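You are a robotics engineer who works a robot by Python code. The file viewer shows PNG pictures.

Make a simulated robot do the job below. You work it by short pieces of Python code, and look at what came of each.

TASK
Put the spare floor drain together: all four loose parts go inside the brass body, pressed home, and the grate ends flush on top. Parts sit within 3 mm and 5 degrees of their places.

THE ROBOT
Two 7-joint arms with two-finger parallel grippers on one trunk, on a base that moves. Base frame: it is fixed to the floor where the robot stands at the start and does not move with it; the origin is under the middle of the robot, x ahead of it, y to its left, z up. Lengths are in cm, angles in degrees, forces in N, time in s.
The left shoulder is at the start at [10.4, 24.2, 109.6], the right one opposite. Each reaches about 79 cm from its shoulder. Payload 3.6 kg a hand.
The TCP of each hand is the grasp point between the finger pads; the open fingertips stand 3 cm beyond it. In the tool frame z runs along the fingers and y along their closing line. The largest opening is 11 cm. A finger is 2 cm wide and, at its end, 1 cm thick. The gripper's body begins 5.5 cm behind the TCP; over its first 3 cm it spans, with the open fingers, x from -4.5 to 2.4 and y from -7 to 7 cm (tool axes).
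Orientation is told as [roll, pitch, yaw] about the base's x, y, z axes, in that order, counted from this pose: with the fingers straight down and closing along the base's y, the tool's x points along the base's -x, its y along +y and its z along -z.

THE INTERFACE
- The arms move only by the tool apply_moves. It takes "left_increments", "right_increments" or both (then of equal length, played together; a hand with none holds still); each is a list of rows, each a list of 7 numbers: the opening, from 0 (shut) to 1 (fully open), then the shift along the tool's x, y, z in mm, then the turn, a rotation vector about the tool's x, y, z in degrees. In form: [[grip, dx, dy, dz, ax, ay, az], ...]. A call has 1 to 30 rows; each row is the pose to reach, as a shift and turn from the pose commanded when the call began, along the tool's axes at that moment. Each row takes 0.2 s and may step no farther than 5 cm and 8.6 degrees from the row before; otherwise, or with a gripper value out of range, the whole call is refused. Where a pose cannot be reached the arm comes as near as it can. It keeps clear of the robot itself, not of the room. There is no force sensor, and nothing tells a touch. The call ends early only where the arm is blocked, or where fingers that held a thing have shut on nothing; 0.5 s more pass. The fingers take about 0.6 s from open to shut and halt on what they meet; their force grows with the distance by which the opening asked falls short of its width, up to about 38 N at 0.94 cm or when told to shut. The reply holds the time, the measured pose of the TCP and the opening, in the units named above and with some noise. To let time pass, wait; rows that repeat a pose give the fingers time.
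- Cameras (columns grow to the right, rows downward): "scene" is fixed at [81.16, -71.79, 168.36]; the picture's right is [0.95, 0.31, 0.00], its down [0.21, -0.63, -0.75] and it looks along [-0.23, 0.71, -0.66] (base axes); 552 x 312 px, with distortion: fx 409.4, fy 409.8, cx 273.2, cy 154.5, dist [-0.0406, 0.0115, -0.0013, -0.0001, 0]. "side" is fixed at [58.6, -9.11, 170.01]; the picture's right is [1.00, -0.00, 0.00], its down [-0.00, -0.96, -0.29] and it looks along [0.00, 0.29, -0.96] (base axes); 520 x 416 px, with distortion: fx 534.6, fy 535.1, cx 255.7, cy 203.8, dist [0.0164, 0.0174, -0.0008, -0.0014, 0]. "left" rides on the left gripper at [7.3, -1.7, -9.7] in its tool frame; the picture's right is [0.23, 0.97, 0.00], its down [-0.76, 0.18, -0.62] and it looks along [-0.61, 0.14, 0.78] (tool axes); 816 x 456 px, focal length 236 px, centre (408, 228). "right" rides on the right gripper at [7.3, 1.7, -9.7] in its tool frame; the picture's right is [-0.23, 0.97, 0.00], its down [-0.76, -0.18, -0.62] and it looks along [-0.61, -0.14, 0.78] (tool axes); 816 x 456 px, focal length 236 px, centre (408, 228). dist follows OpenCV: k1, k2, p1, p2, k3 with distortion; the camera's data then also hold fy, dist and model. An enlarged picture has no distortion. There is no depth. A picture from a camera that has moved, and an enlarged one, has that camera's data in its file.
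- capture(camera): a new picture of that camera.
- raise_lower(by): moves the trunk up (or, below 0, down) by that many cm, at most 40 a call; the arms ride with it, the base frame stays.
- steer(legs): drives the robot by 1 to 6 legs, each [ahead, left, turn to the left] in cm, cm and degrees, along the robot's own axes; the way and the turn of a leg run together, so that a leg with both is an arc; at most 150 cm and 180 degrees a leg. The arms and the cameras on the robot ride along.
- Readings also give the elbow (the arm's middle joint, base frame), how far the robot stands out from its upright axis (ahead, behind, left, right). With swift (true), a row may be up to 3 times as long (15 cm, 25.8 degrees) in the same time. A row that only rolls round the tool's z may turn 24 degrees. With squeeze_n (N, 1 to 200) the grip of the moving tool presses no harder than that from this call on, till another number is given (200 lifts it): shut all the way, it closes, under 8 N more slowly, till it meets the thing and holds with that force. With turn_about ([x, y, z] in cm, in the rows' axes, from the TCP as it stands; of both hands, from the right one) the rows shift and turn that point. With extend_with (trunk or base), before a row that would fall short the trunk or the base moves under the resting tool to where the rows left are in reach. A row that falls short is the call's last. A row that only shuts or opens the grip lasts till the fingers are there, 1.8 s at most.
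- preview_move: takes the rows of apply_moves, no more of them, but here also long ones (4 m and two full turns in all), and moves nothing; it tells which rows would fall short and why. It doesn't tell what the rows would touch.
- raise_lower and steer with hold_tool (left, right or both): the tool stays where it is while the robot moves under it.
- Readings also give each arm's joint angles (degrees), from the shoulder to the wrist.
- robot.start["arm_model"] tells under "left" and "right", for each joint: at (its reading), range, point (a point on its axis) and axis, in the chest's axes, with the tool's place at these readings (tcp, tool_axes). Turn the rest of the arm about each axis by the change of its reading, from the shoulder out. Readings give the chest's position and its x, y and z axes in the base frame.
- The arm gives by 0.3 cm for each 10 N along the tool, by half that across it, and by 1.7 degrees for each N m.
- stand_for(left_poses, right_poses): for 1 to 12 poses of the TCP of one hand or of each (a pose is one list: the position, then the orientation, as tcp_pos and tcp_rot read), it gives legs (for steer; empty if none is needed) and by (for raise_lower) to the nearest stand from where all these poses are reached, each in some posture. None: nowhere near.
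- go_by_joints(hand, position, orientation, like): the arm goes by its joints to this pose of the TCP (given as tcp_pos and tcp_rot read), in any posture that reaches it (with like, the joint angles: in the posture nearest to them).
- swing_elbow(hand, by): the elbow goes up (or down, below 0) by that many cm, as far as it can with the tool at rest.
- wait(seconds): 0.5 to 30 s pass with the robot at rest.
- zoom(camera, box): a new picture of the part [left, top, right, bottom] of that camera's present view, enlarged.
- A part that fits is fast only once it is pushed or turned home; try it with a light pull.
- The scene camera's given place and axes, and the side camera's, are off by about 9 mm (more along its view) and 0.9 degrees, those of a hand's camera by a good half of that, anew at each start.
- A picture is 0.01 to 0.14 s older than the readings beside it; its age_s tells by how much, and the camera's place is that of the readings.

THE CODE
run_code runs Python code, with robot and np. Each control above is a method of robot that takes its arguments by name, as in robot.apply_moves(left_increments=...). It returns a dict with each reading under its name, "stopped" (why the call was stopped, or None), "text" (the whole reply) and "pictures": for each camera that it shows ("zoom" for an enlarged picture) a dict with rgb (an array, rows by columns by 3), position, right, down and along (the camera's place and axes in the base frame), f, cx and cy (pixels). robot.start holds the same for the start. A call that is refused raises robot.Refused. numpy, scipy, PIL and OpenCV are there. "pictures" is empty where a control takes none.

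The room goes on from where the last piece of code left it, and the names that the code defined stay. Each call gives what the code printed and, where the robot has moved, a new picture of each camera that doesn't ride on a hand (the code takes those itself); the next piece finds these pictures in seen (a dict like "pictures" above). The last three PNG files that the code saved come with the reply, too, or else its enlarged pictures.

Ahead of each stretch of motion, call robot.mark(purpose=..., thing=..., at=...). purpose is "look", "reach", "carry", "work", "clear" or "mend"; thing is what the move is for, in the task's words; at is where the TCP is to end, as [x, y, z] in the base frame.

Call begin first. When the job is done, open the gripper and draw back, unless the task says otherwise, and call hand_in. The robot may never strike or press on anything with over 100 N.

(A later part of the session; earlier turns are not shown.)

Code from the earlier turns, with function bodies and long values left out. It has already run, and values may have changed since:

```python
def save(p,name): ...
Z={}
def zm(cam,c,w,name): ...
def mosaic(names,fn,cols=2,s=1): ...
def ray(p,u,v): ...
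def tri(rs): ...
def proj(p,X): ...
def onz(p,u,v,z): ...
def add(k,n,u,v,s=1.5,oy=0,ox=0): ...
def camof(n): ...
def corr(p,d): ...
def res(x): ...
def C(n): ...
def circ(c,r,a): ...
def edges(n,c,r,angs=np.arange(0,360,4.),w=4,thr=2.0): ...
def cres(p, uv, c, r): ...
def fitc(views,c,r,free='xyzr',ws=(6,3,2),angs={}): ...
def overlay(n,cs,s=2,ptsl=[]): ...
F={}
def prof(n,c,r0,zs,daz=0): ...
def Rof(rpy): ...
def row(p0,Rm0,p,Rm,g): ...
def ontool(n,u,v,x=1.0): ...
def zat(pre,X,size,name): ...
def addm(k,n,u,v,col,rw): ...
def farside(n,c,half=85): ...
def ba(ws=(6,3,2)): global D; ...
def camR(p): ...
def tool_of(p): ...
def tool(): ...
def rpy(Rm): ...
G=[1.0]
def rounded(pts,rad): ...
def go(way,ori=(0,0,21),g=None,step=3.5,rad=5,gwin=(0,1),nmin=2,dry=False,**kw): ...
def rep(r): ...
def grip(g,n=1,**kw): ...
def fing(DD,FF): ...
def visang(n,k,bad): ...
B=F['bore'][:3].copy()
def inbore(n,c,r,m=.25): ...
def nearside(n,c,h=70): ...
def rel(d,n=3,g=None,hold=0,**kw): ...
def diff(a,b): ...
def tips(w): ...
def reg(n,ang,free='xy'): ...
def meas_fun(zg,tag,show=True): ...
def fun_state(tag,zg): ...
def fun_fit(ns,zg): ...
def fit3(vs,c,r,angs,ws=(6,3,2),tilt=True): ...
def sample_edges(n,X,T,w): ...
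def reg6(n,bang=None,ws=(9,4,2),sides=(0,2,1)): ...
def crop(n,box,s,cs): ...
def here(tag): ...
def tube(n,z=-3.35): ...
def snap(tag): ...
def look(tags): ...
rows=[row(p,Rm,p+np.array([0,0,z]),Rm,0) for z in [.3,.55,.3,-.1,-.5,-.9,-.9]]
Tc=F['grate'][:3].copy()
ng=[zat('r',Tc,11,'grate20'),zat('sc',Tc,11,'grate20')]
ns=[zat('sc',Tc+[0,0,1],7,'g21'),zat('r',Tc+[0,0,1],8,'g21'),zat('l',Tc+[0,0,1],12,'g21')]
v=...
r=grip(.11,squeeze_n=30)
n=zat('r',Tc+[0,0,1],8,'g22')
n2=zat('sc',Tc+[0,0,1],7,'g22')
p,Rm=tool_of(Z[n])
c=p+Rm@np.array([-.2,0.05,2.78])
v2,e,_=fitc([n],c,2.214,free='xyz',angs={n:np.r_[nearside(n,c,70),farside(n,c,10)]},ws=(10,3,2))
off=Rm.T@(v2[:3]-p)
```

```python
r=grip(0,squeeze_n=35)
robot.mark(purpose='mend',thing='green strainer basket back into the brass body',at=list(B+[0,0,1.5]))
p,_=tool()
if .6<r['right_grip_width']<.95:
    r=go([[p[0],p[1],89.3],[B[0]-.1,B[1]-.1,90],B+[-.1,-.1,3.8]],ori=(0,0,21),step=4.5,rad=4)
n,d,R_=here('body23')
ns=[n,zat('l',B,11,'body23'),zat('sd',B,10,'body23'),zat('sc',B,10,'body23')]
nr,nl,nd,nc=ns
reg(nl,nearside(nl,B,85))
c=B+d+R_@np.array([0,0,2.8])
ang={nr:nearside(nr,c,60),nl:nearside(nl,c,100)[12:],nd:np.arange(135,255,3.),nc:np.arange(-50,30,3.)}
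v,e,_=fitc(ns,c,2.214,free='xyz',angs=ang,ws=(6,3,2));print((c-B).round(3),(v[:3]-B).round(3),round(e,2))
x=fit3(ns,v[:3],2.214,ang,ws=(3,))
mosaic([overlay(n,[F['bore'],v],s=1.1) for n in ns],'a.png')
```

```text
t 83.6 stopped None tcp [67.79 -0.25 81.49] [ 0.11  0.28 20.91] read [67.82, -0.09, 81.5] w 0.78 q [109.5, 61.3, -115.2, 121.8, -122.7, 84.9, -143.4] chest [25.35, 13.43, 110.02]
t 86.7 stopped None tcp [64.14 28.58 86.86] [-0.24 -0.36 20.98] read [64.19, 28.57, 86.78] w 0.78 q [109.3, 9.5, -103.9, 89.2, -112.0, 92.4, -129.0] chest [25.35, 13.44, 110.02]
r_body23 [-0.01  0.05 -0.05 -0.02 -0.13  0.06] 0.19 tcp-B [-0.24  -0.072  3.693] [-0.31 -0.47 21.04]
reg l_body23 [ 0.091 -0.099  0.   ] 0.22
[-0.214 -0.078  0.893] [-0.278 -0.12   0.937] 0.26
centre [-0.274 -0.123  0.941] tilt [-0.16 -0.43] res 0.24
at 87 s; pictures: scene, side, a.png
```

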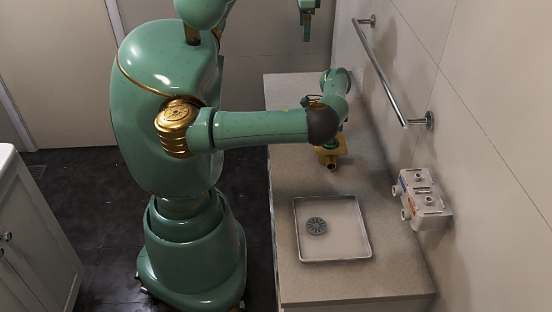

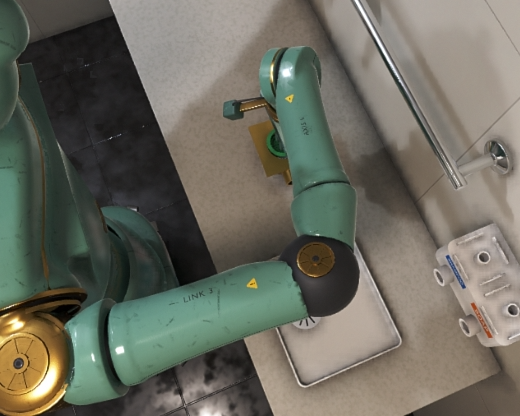

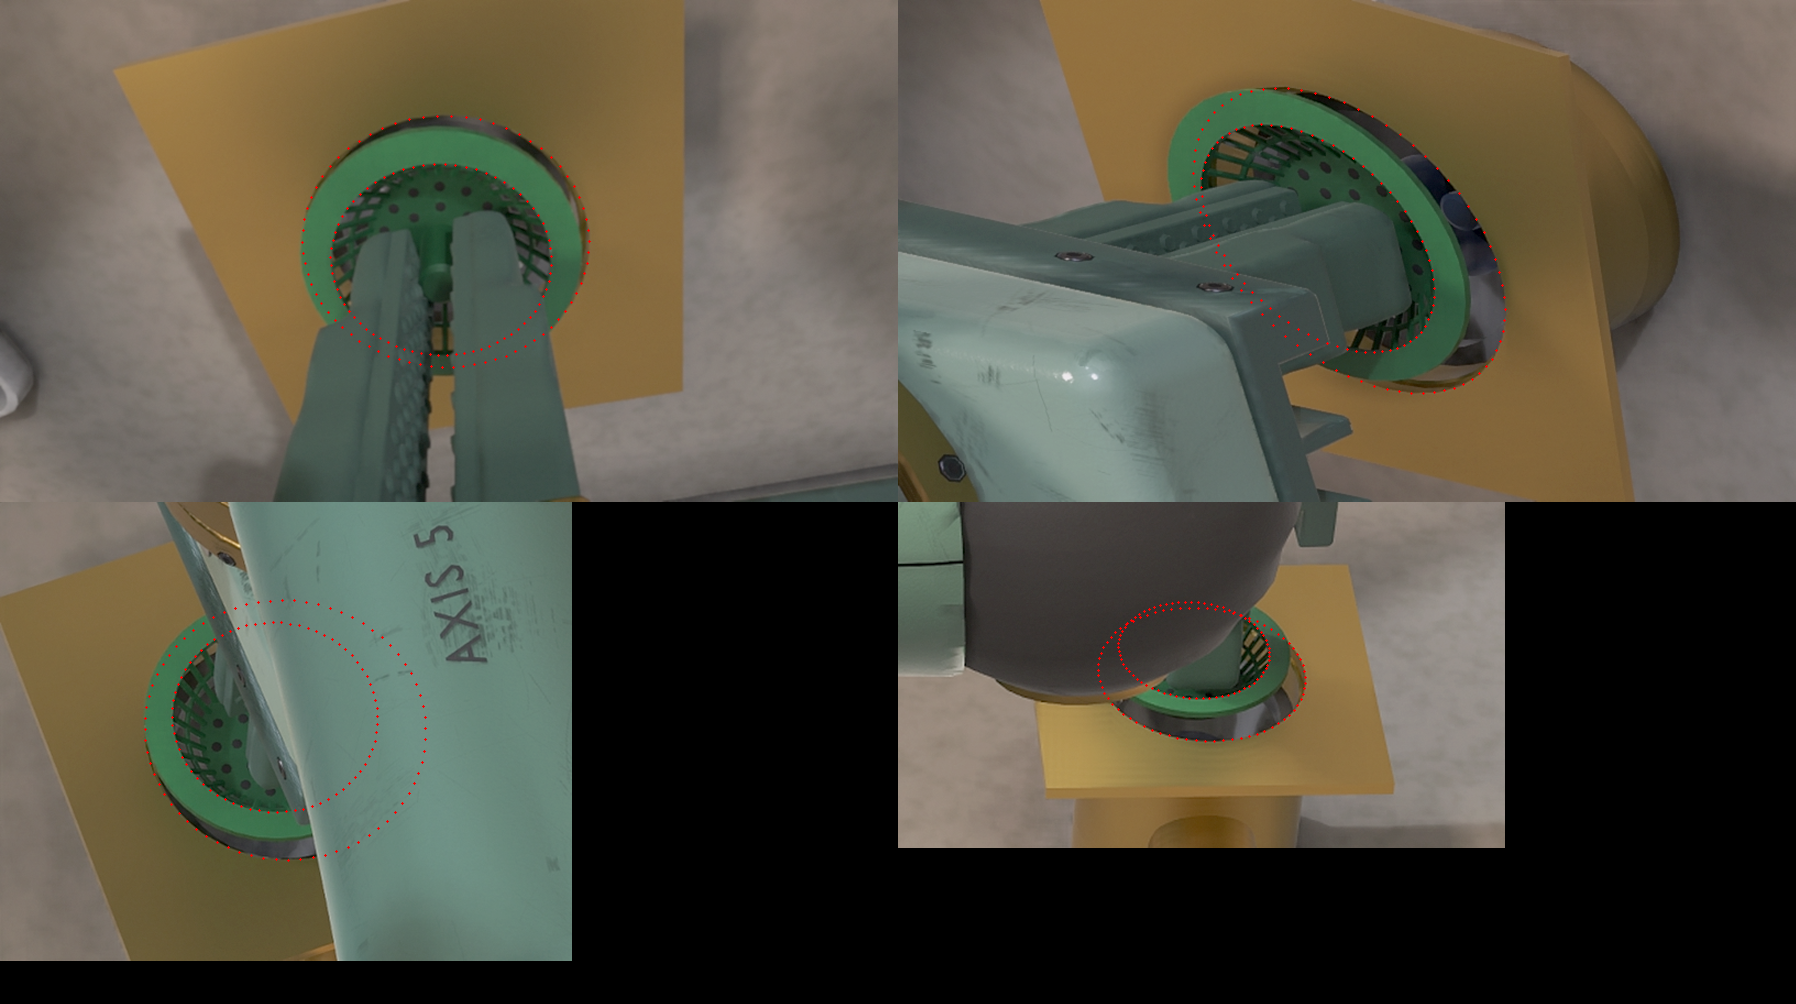

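```python
p,Rm=tool()
rows=[row(p,Rm,p+np.array(d),Rm,0) for d in([.15,.07,-.15],[.28,.135,-.45],[.28,.135,-.9],[.28,.135,-1.35],[.28,.135,-1.75],[.28,.135,-2.05])]
r=robot.apply_moves(right_increments=rows);rep(r);snap('h0')
robot.mark(purpose='work',thing='press the green strainer basket home',at=list(B+[0,0,1.45]))
r=rel([0,0,-.92],n=3,hold=1);snap('h1')
robot.mark(purpose='clear',thing='green strainer basket',at=list(B+[0,0,3.5]))
r=robot.apply_moves(right_increments=[[0,0,0,-3.5,0,0,0],[0,0,0,-6.3,0,0,0],[.11,0,0,-6.3,0,0,0]]);G[0]=.11;rep(r);snap('h2')
if r['right_grip_width']>1.1:
    r=rel([0,0,2.0],n=3);snap('h3')
    look(['h0','h1','h2','h3'])
    mosaic([overlay('r_'+t,[F['bore'],np.r_[B-[0,0,1.31],2.214]],s=1) for t in('h0','h1','h2','h3')],'b.png',s=1.1)
```

```text
t 88.4 stopped None tcp [64.47 28.77 84.86] [-0.27 -0.31 20.95] read [64.29, 28.72, 84.74] w 0.78 q [107.1, 8.7, -105.0, 87.5, -112.9, 90.6, -128.9] chest [25.35, 13.44, 110.01]
t 89.4 stopped None tcp [64.55 28.68 84.59] [-0.15 -0.28 20.8 ] read [64.42, 28.79, 84.46] w 0.78 q [106.8, 8.7, -105.1, 87.1, -112.9, 90.3, -129.0] chest [25.27, 13.24, 110.02]
t 90.3 stopped None tcp [64.6  28.78 84.61] [-0.24 -0.2  20.87] read [64.55, 28.85, 84.49] w 1.25 q [106.9, 8.7, -105.2, 87.3, -112.9, 90.2, -128.9] chest [25.49, 13.29, 109.95]
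t 91.3 stopped None tcp [64.47 28.77 86.53] [-0.23 -0.21 20.91] read [64.49, 28.94, 86.46] w 1.25 q [109.1, 8.9, -104.3, 87.8, -111.5, 91.9, -129.7] chest [25.48, 13.27, 109.97]
h0 0.12 tcp-B [0.063 0.148 1.669] [-0.32 -0.44 21.03]
h1 0.17 tcp-B [0.064 0.127 1.495] [-0.2  -0.44 20.95]
h2 0.13 tcp-B [0.13  0.185 1.444] [-0.27 -0.34 20.95]
h3 0.2 tcp-B [0.097 0.21  3.42 ] [-0.29 -0.41 20.94]
at 91 s; pictures: scene, side, b.png
```

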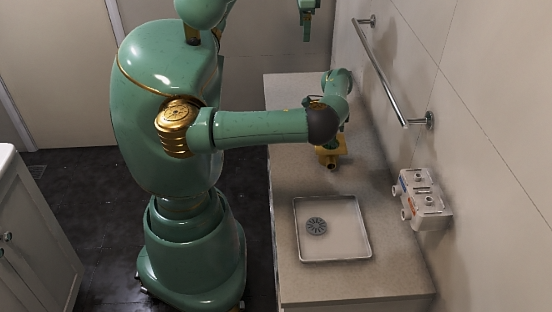

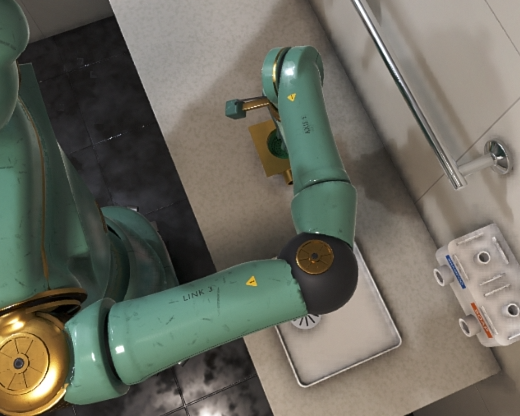

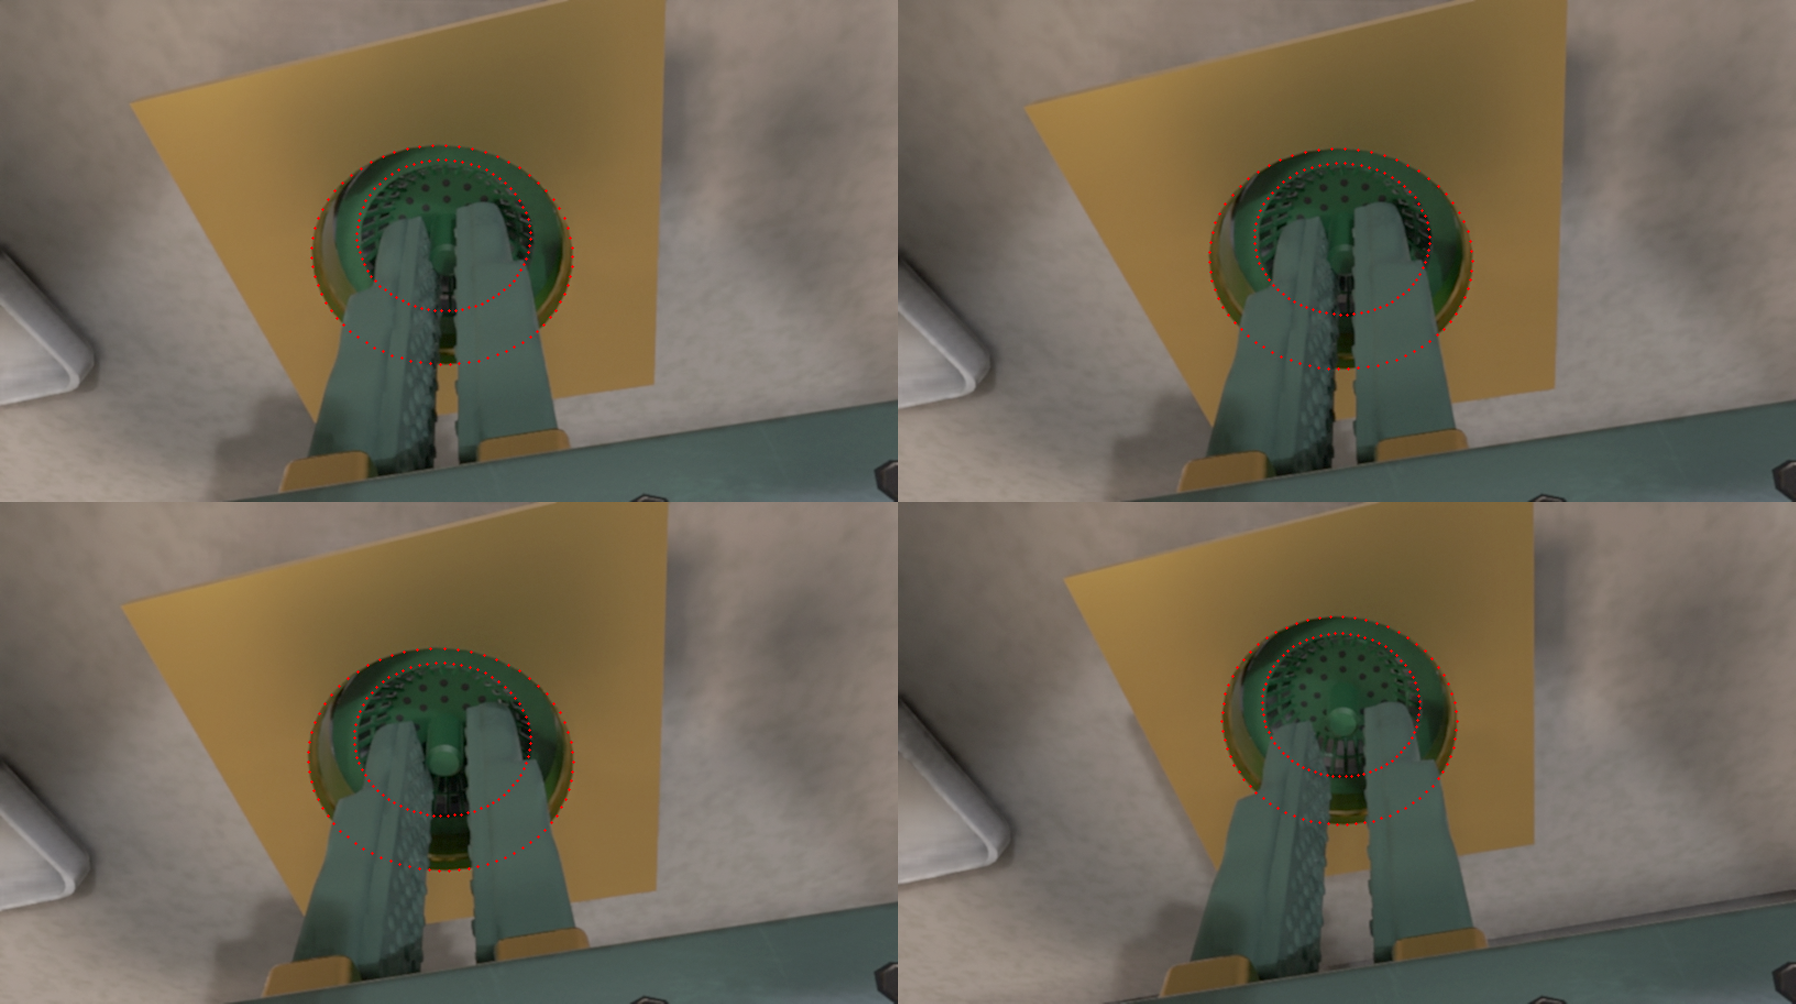

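```python
robot.mark(purpose='reach',thing='grate',at=list(Tc+[0,0,2.55]))
p,_=tool()
r=go([[p[0],p[1],89.5],[Tc[0],Tc[1],87.5],Tc+[0,0,4.0]],g=.66,step=4.5,rad=5,gwin=(.3,.7))
ng=[zat('r',Tc,11,'grate24'),zat('sc',Tc,9,'grate24')]
ns=[zat('l',B,10,'body24'),zat('sd',B,8,'body24'),zat('sc',B,7,'body24')]
p,Rm=tool_of(Z[ng[0]])
v2,e,_=fitc([ng[0]],Tc,3.004,free='xy',angs={ng[0]:farside(ng[0],Tc,90)},ws=(10,3,2));print(v2,e,Rm.T@(v2[:3]-p))
v2,e,_=fitc([ng[0]],v2[:3],3.004,free='xyz',angs={ng[0]:farside(ng[0],Tc,95)},ws=(3,2));off=Rm.T@(v2[:3]-p);print(v2,e,off)
for n in ns: reg(n,np.arange(0,360,4.),free='xyz' if n[0]=='l' else 'xy')
c=B-[0,0,1.3]
v,e,_=fitc(ns,c,2.214,free='xyz',angs={n:inbore(n,c,2.214) for n in ns},ws=(6,3,2));print((v[:3]-B).round(3),e)
x=fit3(ns,v[:3],2.214,{n:inbore(n,c,2.214) for n in ns},ws=(2,))
mosaic([overlay(n,[v2],s=1,ptsl=tips(7.26)) for n in ng]+[overlay(n,[F['bore'],v],s=1) for n in ns],'a.png')
```

```text
t 94.5 stopped None tcp [67.83 -0.16 81.36] [ 0.05  0.08 21.31] read [67.76, -0.12, 81.36] w 7.12 q [109.6, 60.9, -116.0, 121.7, -122.8, 84.0, -143.0] chest [25.4, 13.29, 110.04]
[67.74503322 -0.26305045 77.36023773  3.004     ] 0.016768181158628756 [ 0.11406393 -0.06915024  3.99798212]
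[67.72784723 -0.26545371 77.38256244  3.004     ] 0.01704003642397469 [ 0.13098026 -0.06512481  3.97568504]
reg l_body24 [ 0.113 -0.123 -0.026] 0.47
reg sd_body24 [ 0.008 -0.025  0.   ] 0.24
reg sc_body24 [ 0.023 -0.018  0.   ] 0.5
[ 0.026  0.064 -1.287] 0.23946129893627638
centre [ 0.028  0.063 -1.288] tilt [0.11 0.26] res 0.23
at 95 s; pictures: scene, side, a.png
```

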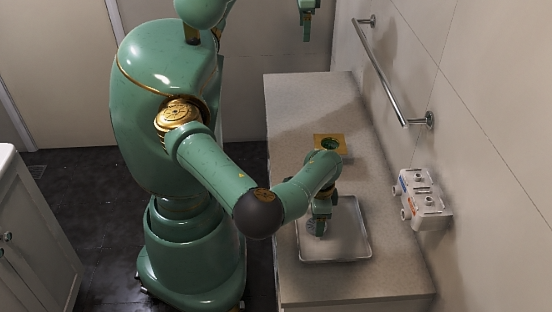

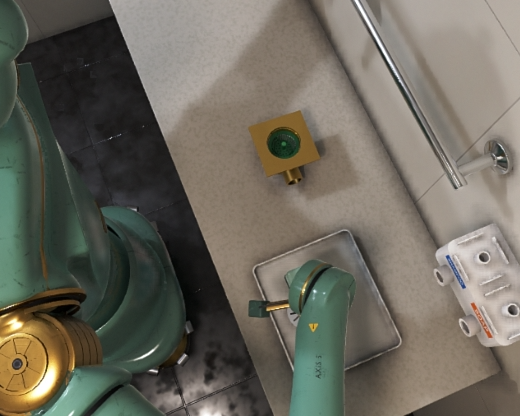

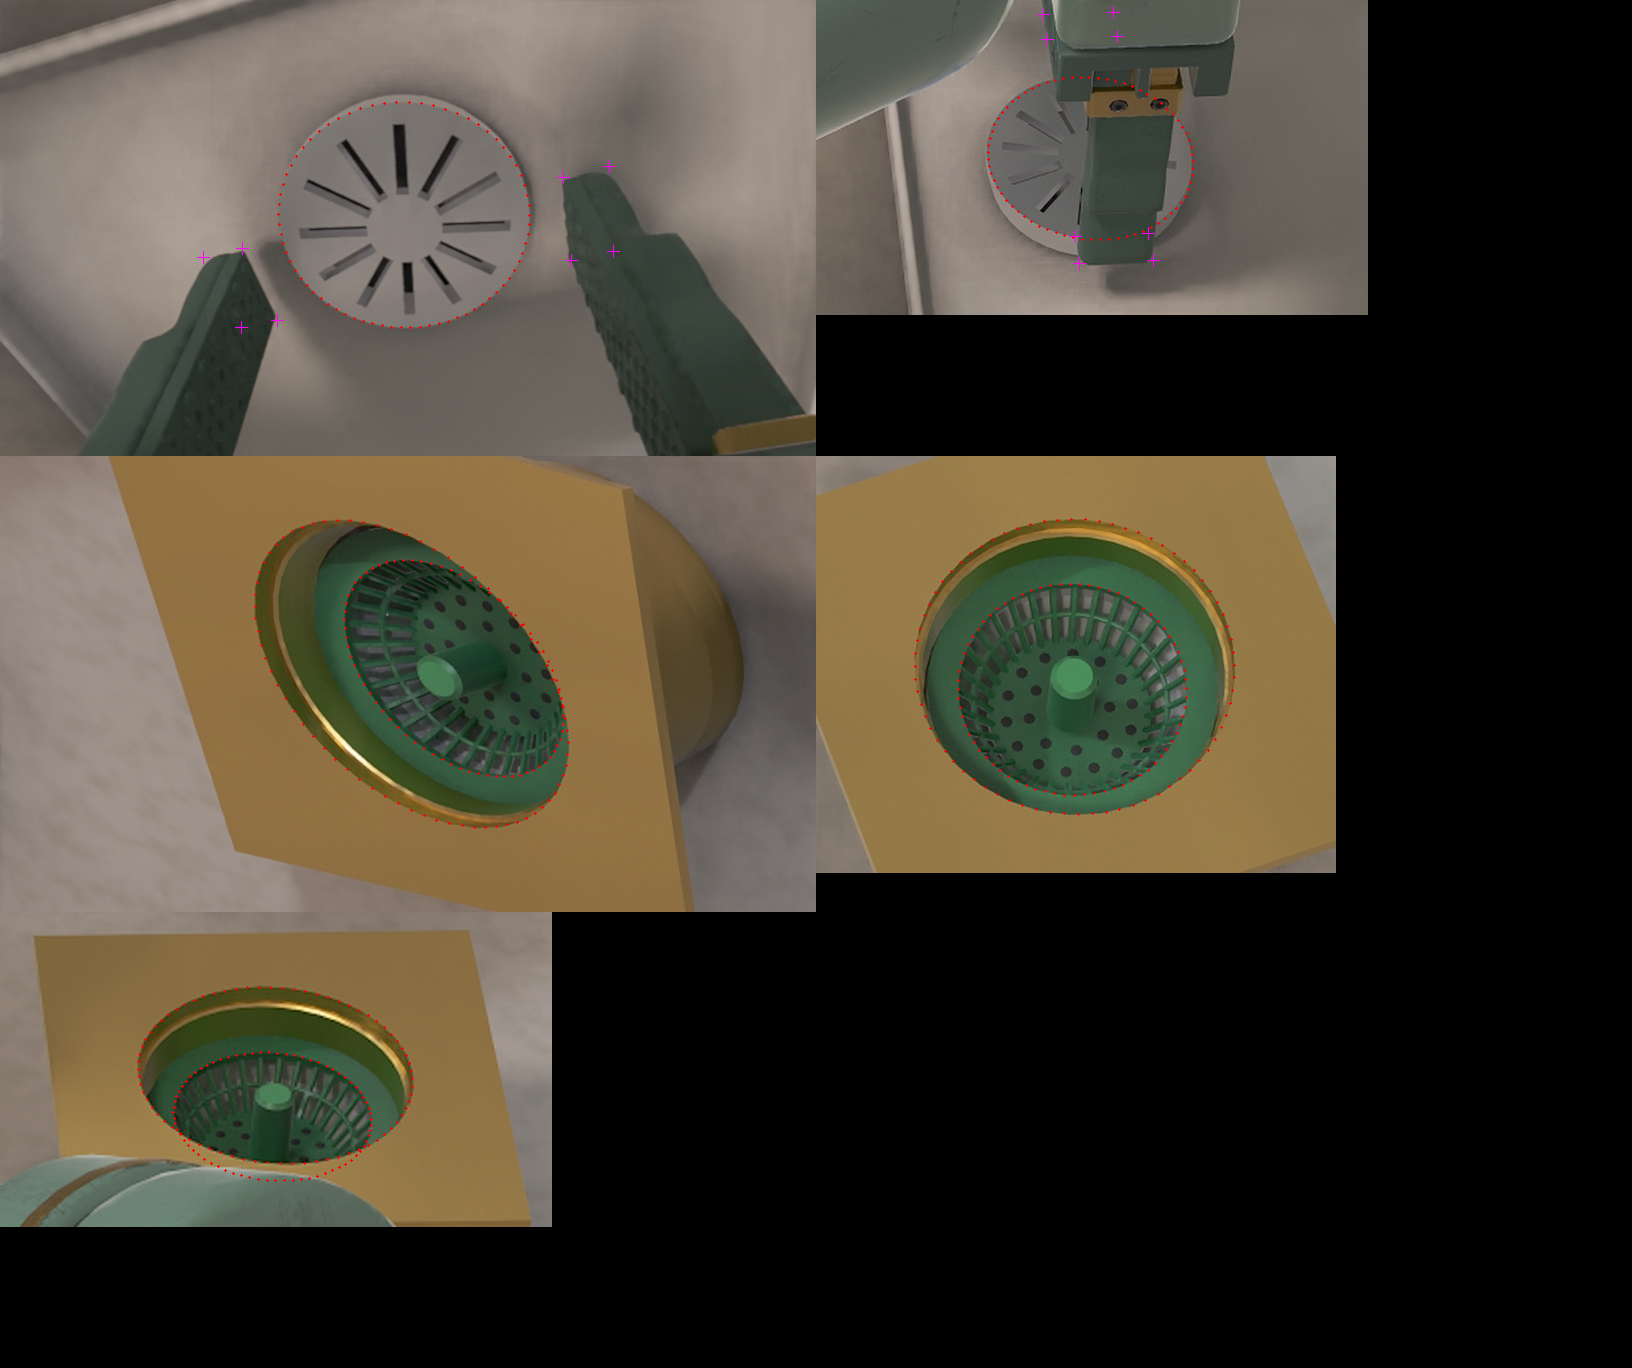

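```python
p,Rm=tool()
r=go([p+Rm@np.array([.12,-.067,1.47])],ori=(0,0,21.3),step=.9)
zm('right',(403,185),260,'r_a')
r=grip(0,squeeze_n=20)
zm('right',(403,185),260,'r_b');n2=zat('sc',Tc,9,'grate25')
p,Rm=tool_of(Z['r_b']);c=p+Rm@[0,0,2.5]
v2,e,_=fitc(['r_b'],c,3.004,free='xyz',angs={'r_b':np.r_[farside('r_b',c,55)]},ws=(10,3,2));off=Rm.T@(v2[:3]-p);print(v2,e,off)
mosaic([diff('r_a','r_b'),overlay('r_b',[v2],s=1),overlay(n2,[F['grate']],s=1)],'a.png',s=1.1)
```

```text
t 95.4 stopped None tcp [67.65 -0.23 79.89] [ 0.08  0.04 21.25] read [67.67, -0.1, 79.73] w 7.12 q [107.4, 60.6, -116.5, 121.0, -124.1, 82.0, -141.9] chest [25.4, 13.29, 110.04]
t 96.8 stopped None tcp [67.74 -0.31 80.  ] [-0.    0.16 21.33] read [67.66, -0.24, 79.94] w 5.9 q [107.4, 60.5, -116.5, 120.8, -123.9, 82.1, -142.1] chest [25.41, 13.29, 110.04]
[67.75848827 -0.32785194 77.5773176   3.004     ] 0.017157841485541322 [-0.01358873 -0.02353078  2.42259743]
at 97 s; pictures: scene, side, a.png
```

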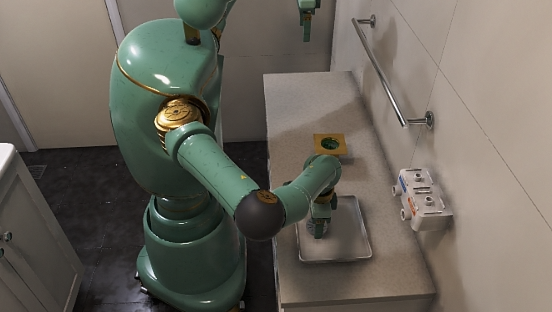

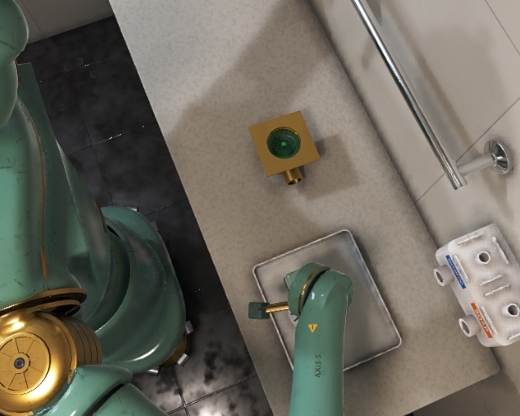

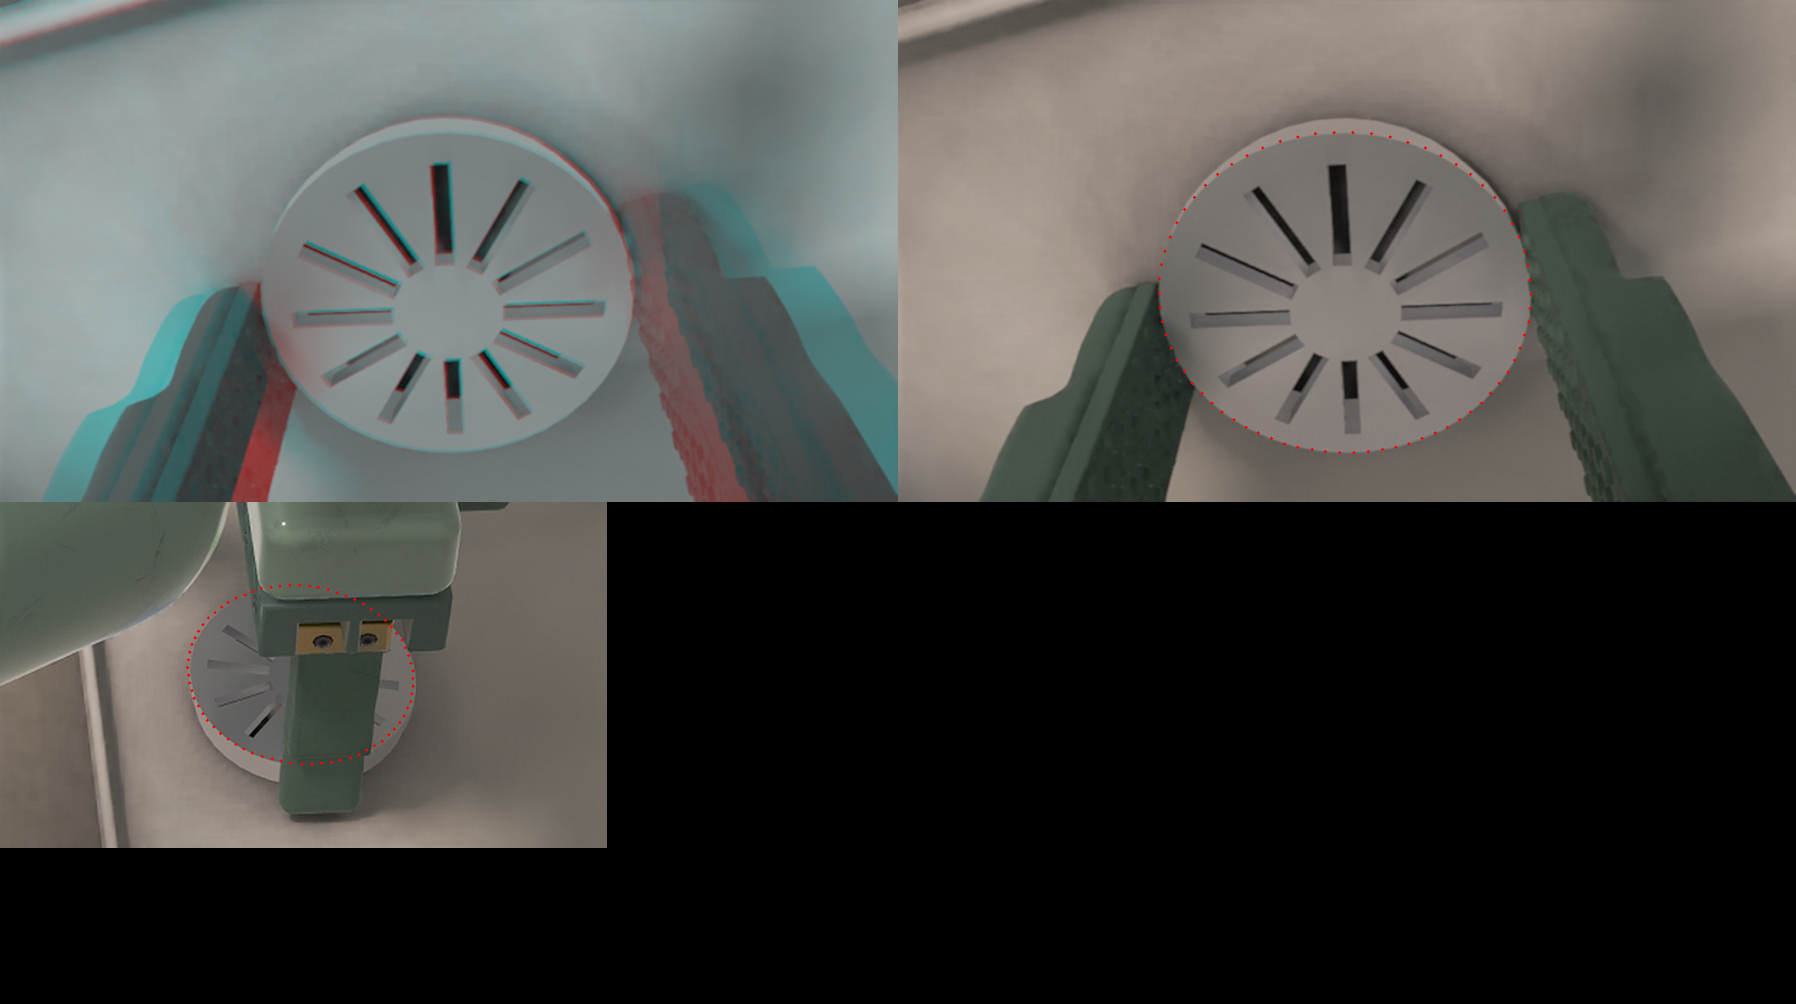

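```python
robot.mark(purpose='carry',thing='grate onto the brass body',at=list(B+[0,0,3.05]))
p,_=tool()
r=go([[p[0],p[1],89.3],[B[0],B[1],90],B+[0,0,4.2]],ori=(0,0,21),step=4.0,rad=4)
zm('right',(403,185),260,'r_c')
goff=off.copy()
n,d,R_=here('body26')
ns=[n,zat('l',B+[0,0,1],12,'body26'),zat('sd',B,11,'body26'),zat('sc',B,10,'body26')]
nr,nl,nd,nc=ns
reg(nl,nearside(nl,B,85))
c=B+d+R_@goff;print((c-B).round(3))
ang={nr:farside(nr,c,55),nl:farside(nl,c,100)[:18],nd:np.arange(140,190,3.)}
v,e,_=fitc(ns[:3],c,3.004,free='xyz',angs=ang,ws=(5,3,2));print((v[:3]-B).round(3),round(e,2))
mosaic([overlay(n,[F['bore'],v],s=1) for n in ns]+[diff('r_b','r_c')],'a.png')
```

```text
t 100.1 stopped None tcp [64.29 28.75 87.33] [ 0.22 -0.05 20.89] read [64.31, 28.84, 87.23] w 5.9 q [108.7, 9.6, -102.8, 88.5, -112.3, 93.2, -130.0] chest [25.41, 13.32, 110.04]
r_body26 [-0.01  0.05 -0.04  0.06 -0.19  0.  ] 0.17 tcp-B [-0.067  0.113  4.18 ] [ 0.21 -0.25 20.89]
reg l_body26 [ 0.095 -0.097  0.   ] 0.19
[-0.039  0.107  1.757]
[-0.023  0.13   1.761] 0.24
at 100 s; pictures: scene, side, a.png
```

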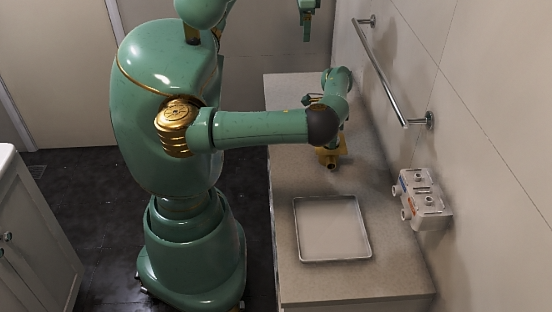

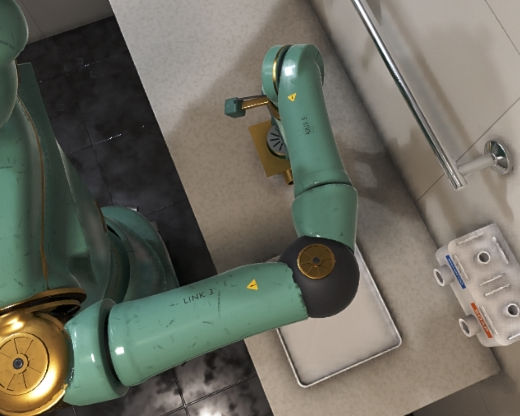

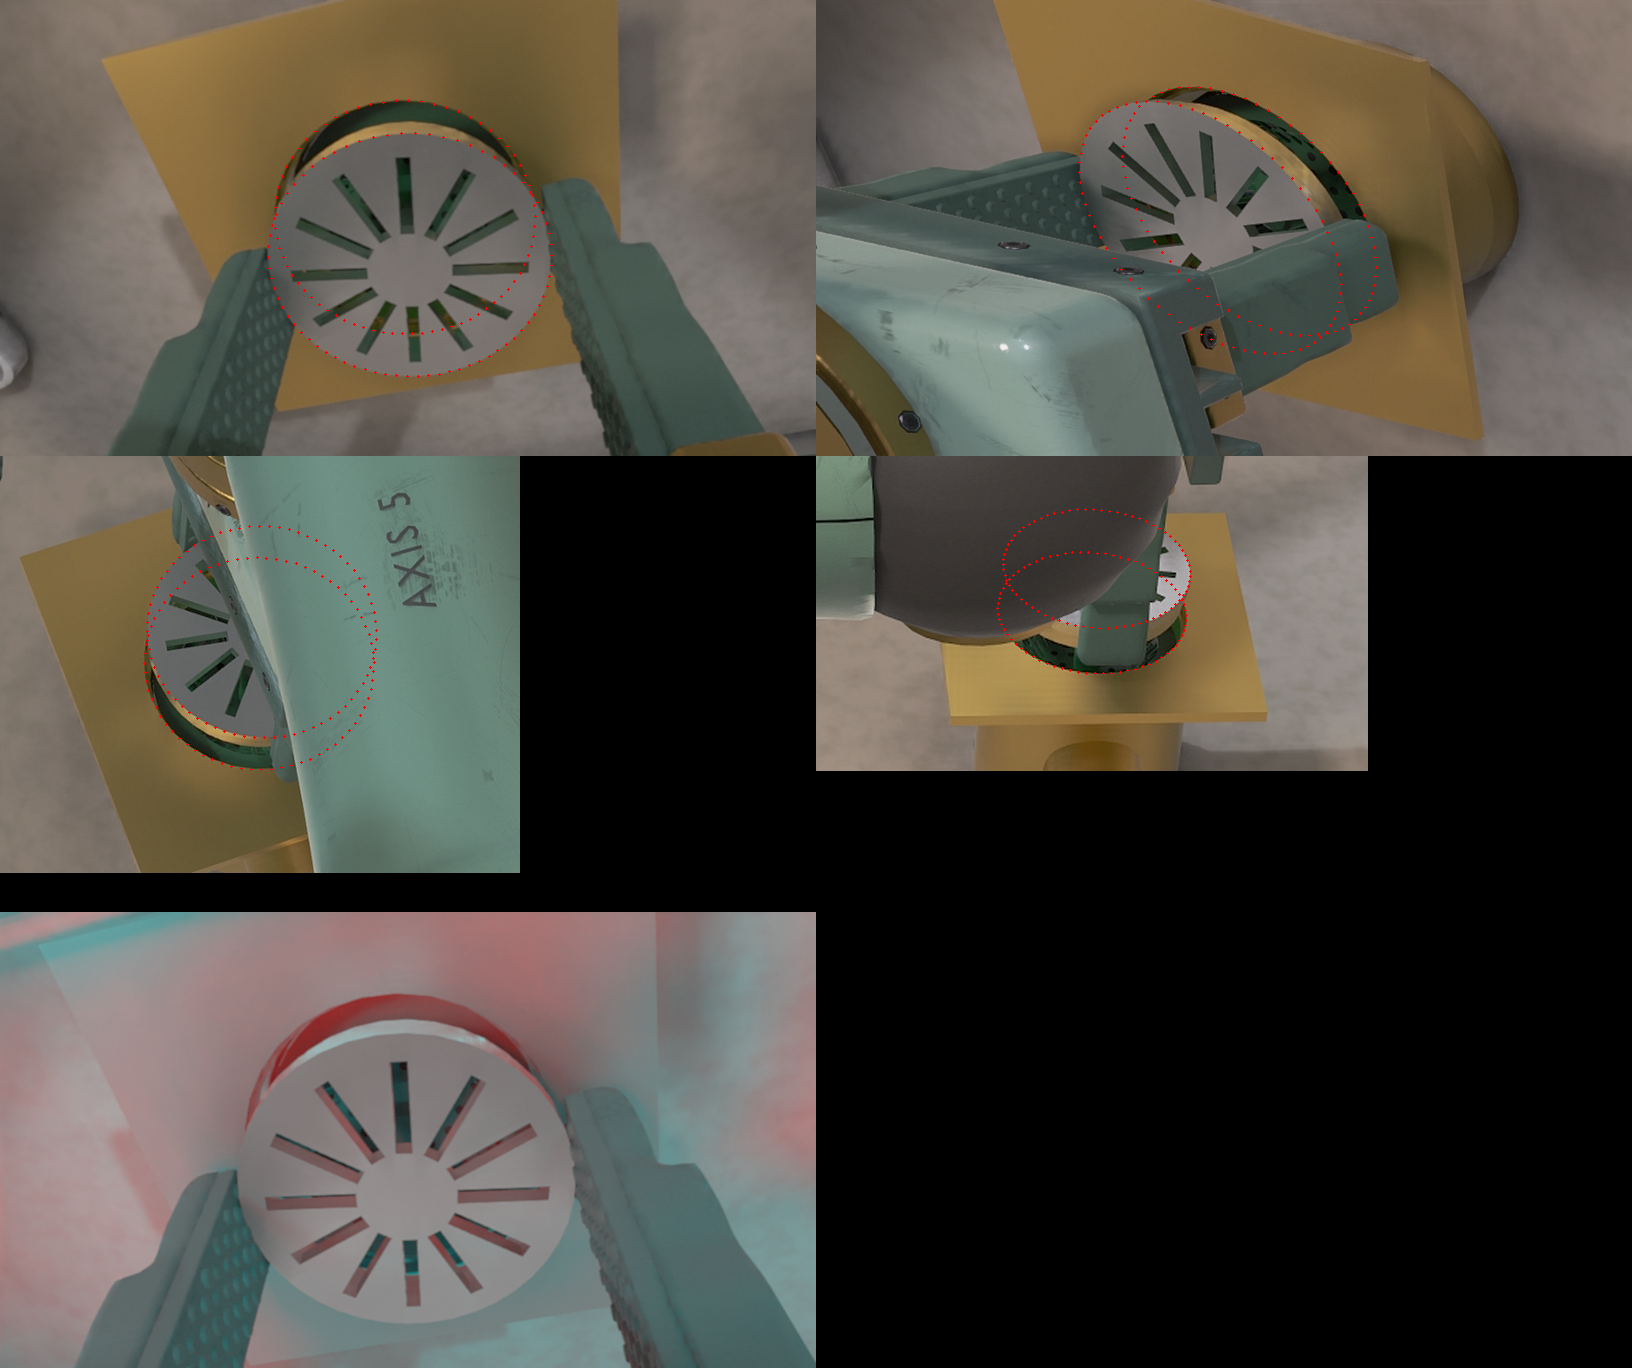

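```python
p,Rm=tool()
rows=[row(p,Rm,p+np.array(d),Rm,0) for d in([.02,-.07,-.25],[.03,-.12,-.6],[.03,-.12,-.9],[.03,-.12,-1.12])]
r=robot.apply_moves(right_increments=rows);rep(r)
zm('right',(403,185),260,'r_d')
n=zat('r',B,13,'body27');x,e=reg6(n,bang=np.array([200.]));p_,R_=tool_of(Z[n]);c=p_+R_@goff;print(x.round(2),e,(p_-B).round(3),(c-B).round(3))
ns=[n,zat('l',B+[0,0,.5],11,'body27'),zat('sd',B,9,'body27'),zat('sc',B,9,'body27')]
Z[ns[1]]['position']=Z[ns[1]]['position']+[.095,-.097,0]
mosaic([overlay(n,[F['bore'],np.r_[c,3.004]],s=1) for n in ns]+[diff('r_c','r_d')],'a.png')
```

```text
t 101.2 stopped None tcp [64.52 28.63 86.39] [ 0.16 -0.29 20.69] read [64.43, 28.65, 86.16] w 5.9 q [107.8, 9.6, -103.4, 88.3, -113.0, 92.4, -129.6] chest [25.36, 13.29, 110.06]
[-0.09  0.02 -0.08 -0.02  0.03  0.18] 0.14785020424297332 [ 0.035 -0.029  3.169] [ 0.064 -0.037  0.747]
at 101 s; pictures: scene, side, a.png
```

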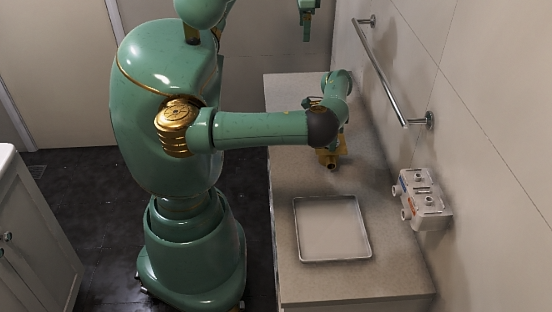

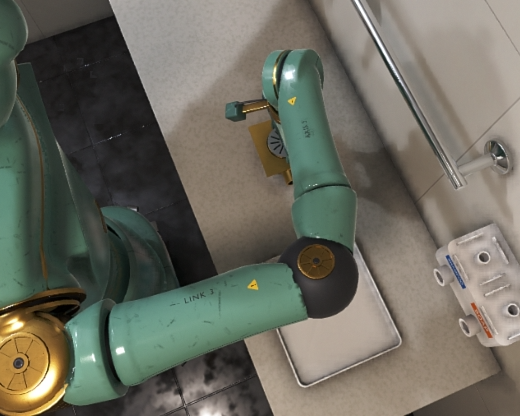

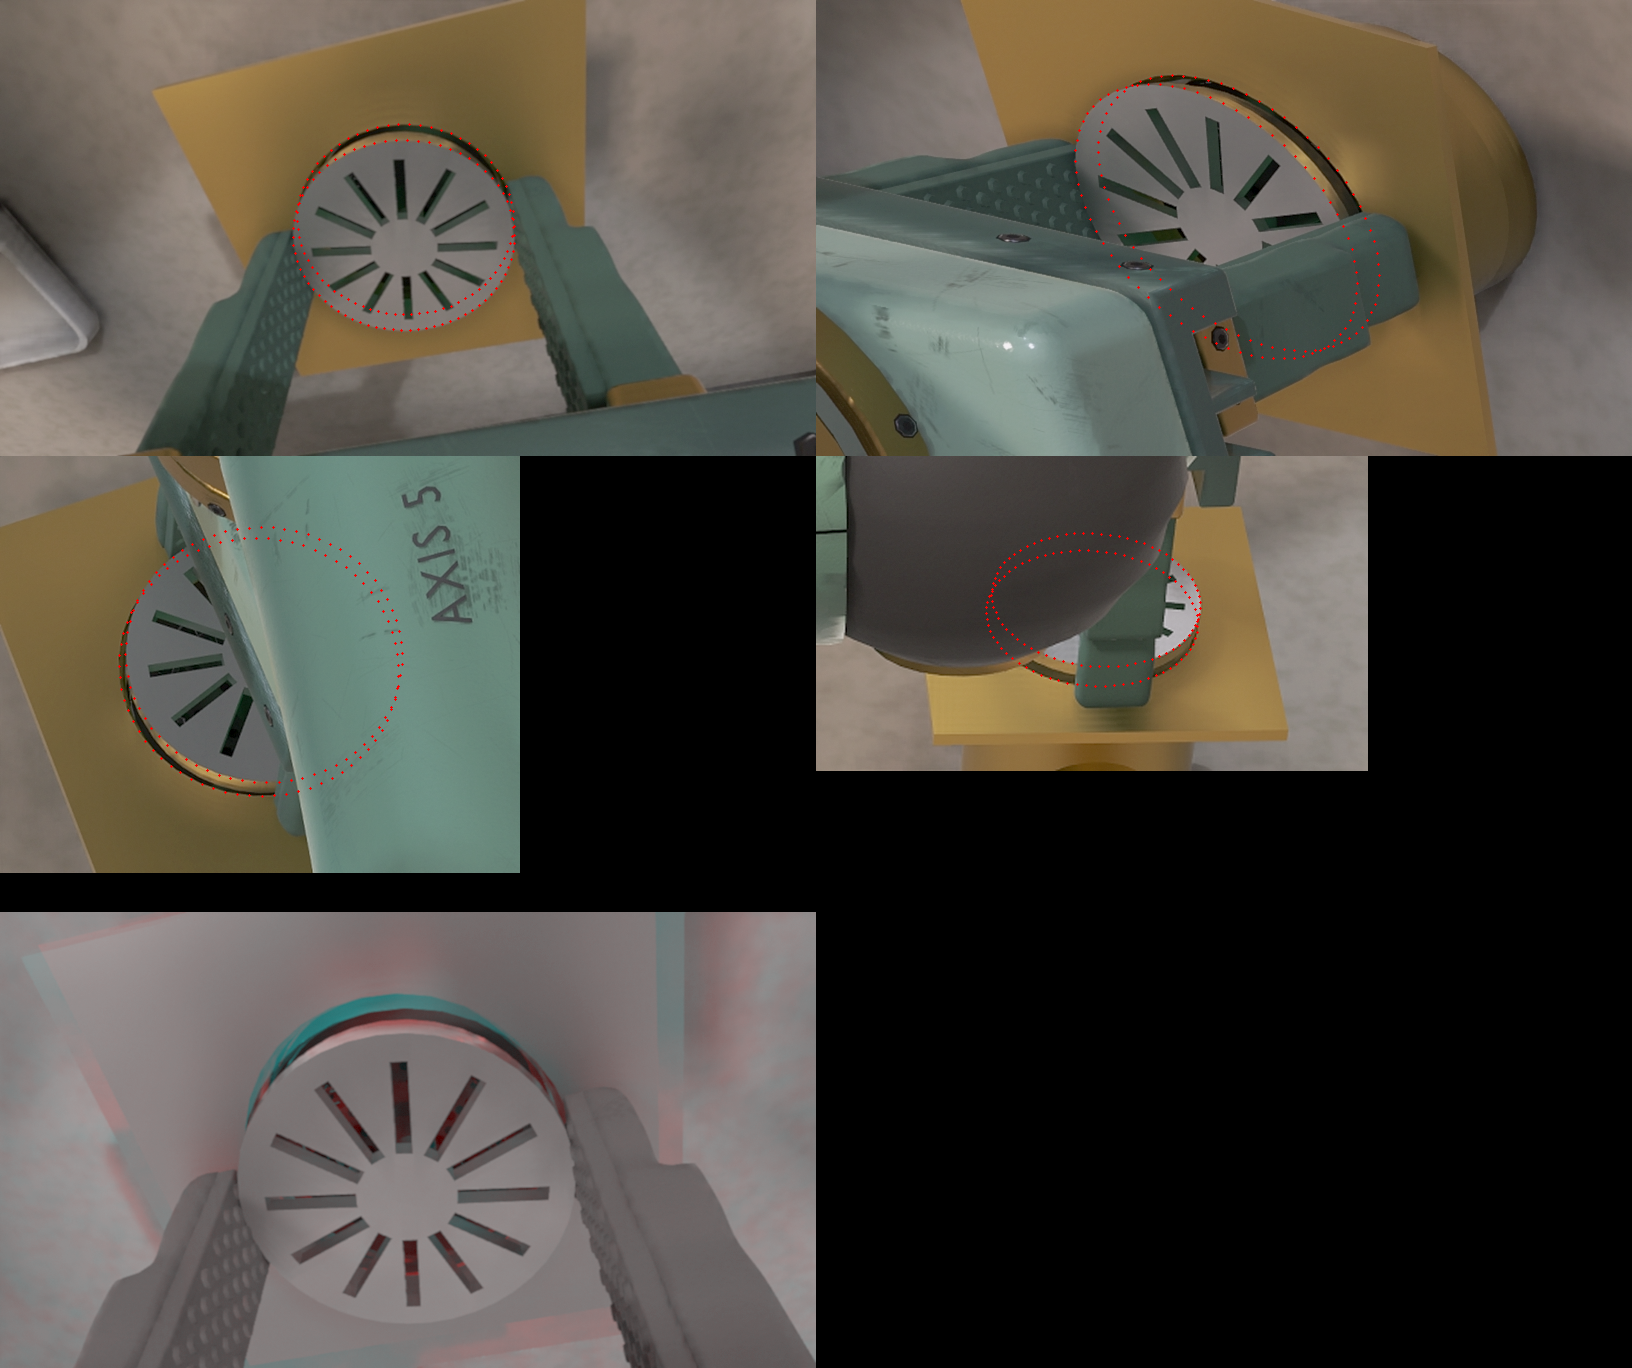

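```python
p,Rm=tool()
d=np.array([-.06,.02,-.13])
rows=[row(p,Rm,p+d,Rm,0),row(p,Rm,p+d,Rm,0),row(p,Rm,p+d,Rm,.61)]
r=robot.apply_moves(right_increments=rows);G[0]=.61;rep(r)
n=zat('r',B,13,'body28');x,e=reg6(n,bang=np.array([200.]));p_,R_=tool_of(Z[n]);print(x.round(2),e,(p_-B).round(3))
ns=[n,zat('l',B,10,'body28'),zat('sd',B,9,'body28'),zat('sc',B,9,'body28')]
Z[ns[1]]['position']=Z[ns[1]]['position']+[.095,-.097,0]
mosaic([overlay(n,[F['bore']],s=1.1,ptsl=[B]) for n in ns],'a.png')
```

```text
t 102.1 stopped None tcp [64.42 28.57 86.39] [-0.06 -0.21 20.86] read [64.38, 28.66, 86.16] w 6.66 q [107.8, 9.5, -103.5, 88.3, -113.0, 92.4, -129.6] chest [25.36, 13.29, 110.05]
[-0.04  0.13 -0.1  -0.01 -0.    0.  ] 0.124077316580057 [ 2.000e-03 -4.000e-03  3.154e+00]
at 102 s; pictures: scene, side, a.png
```

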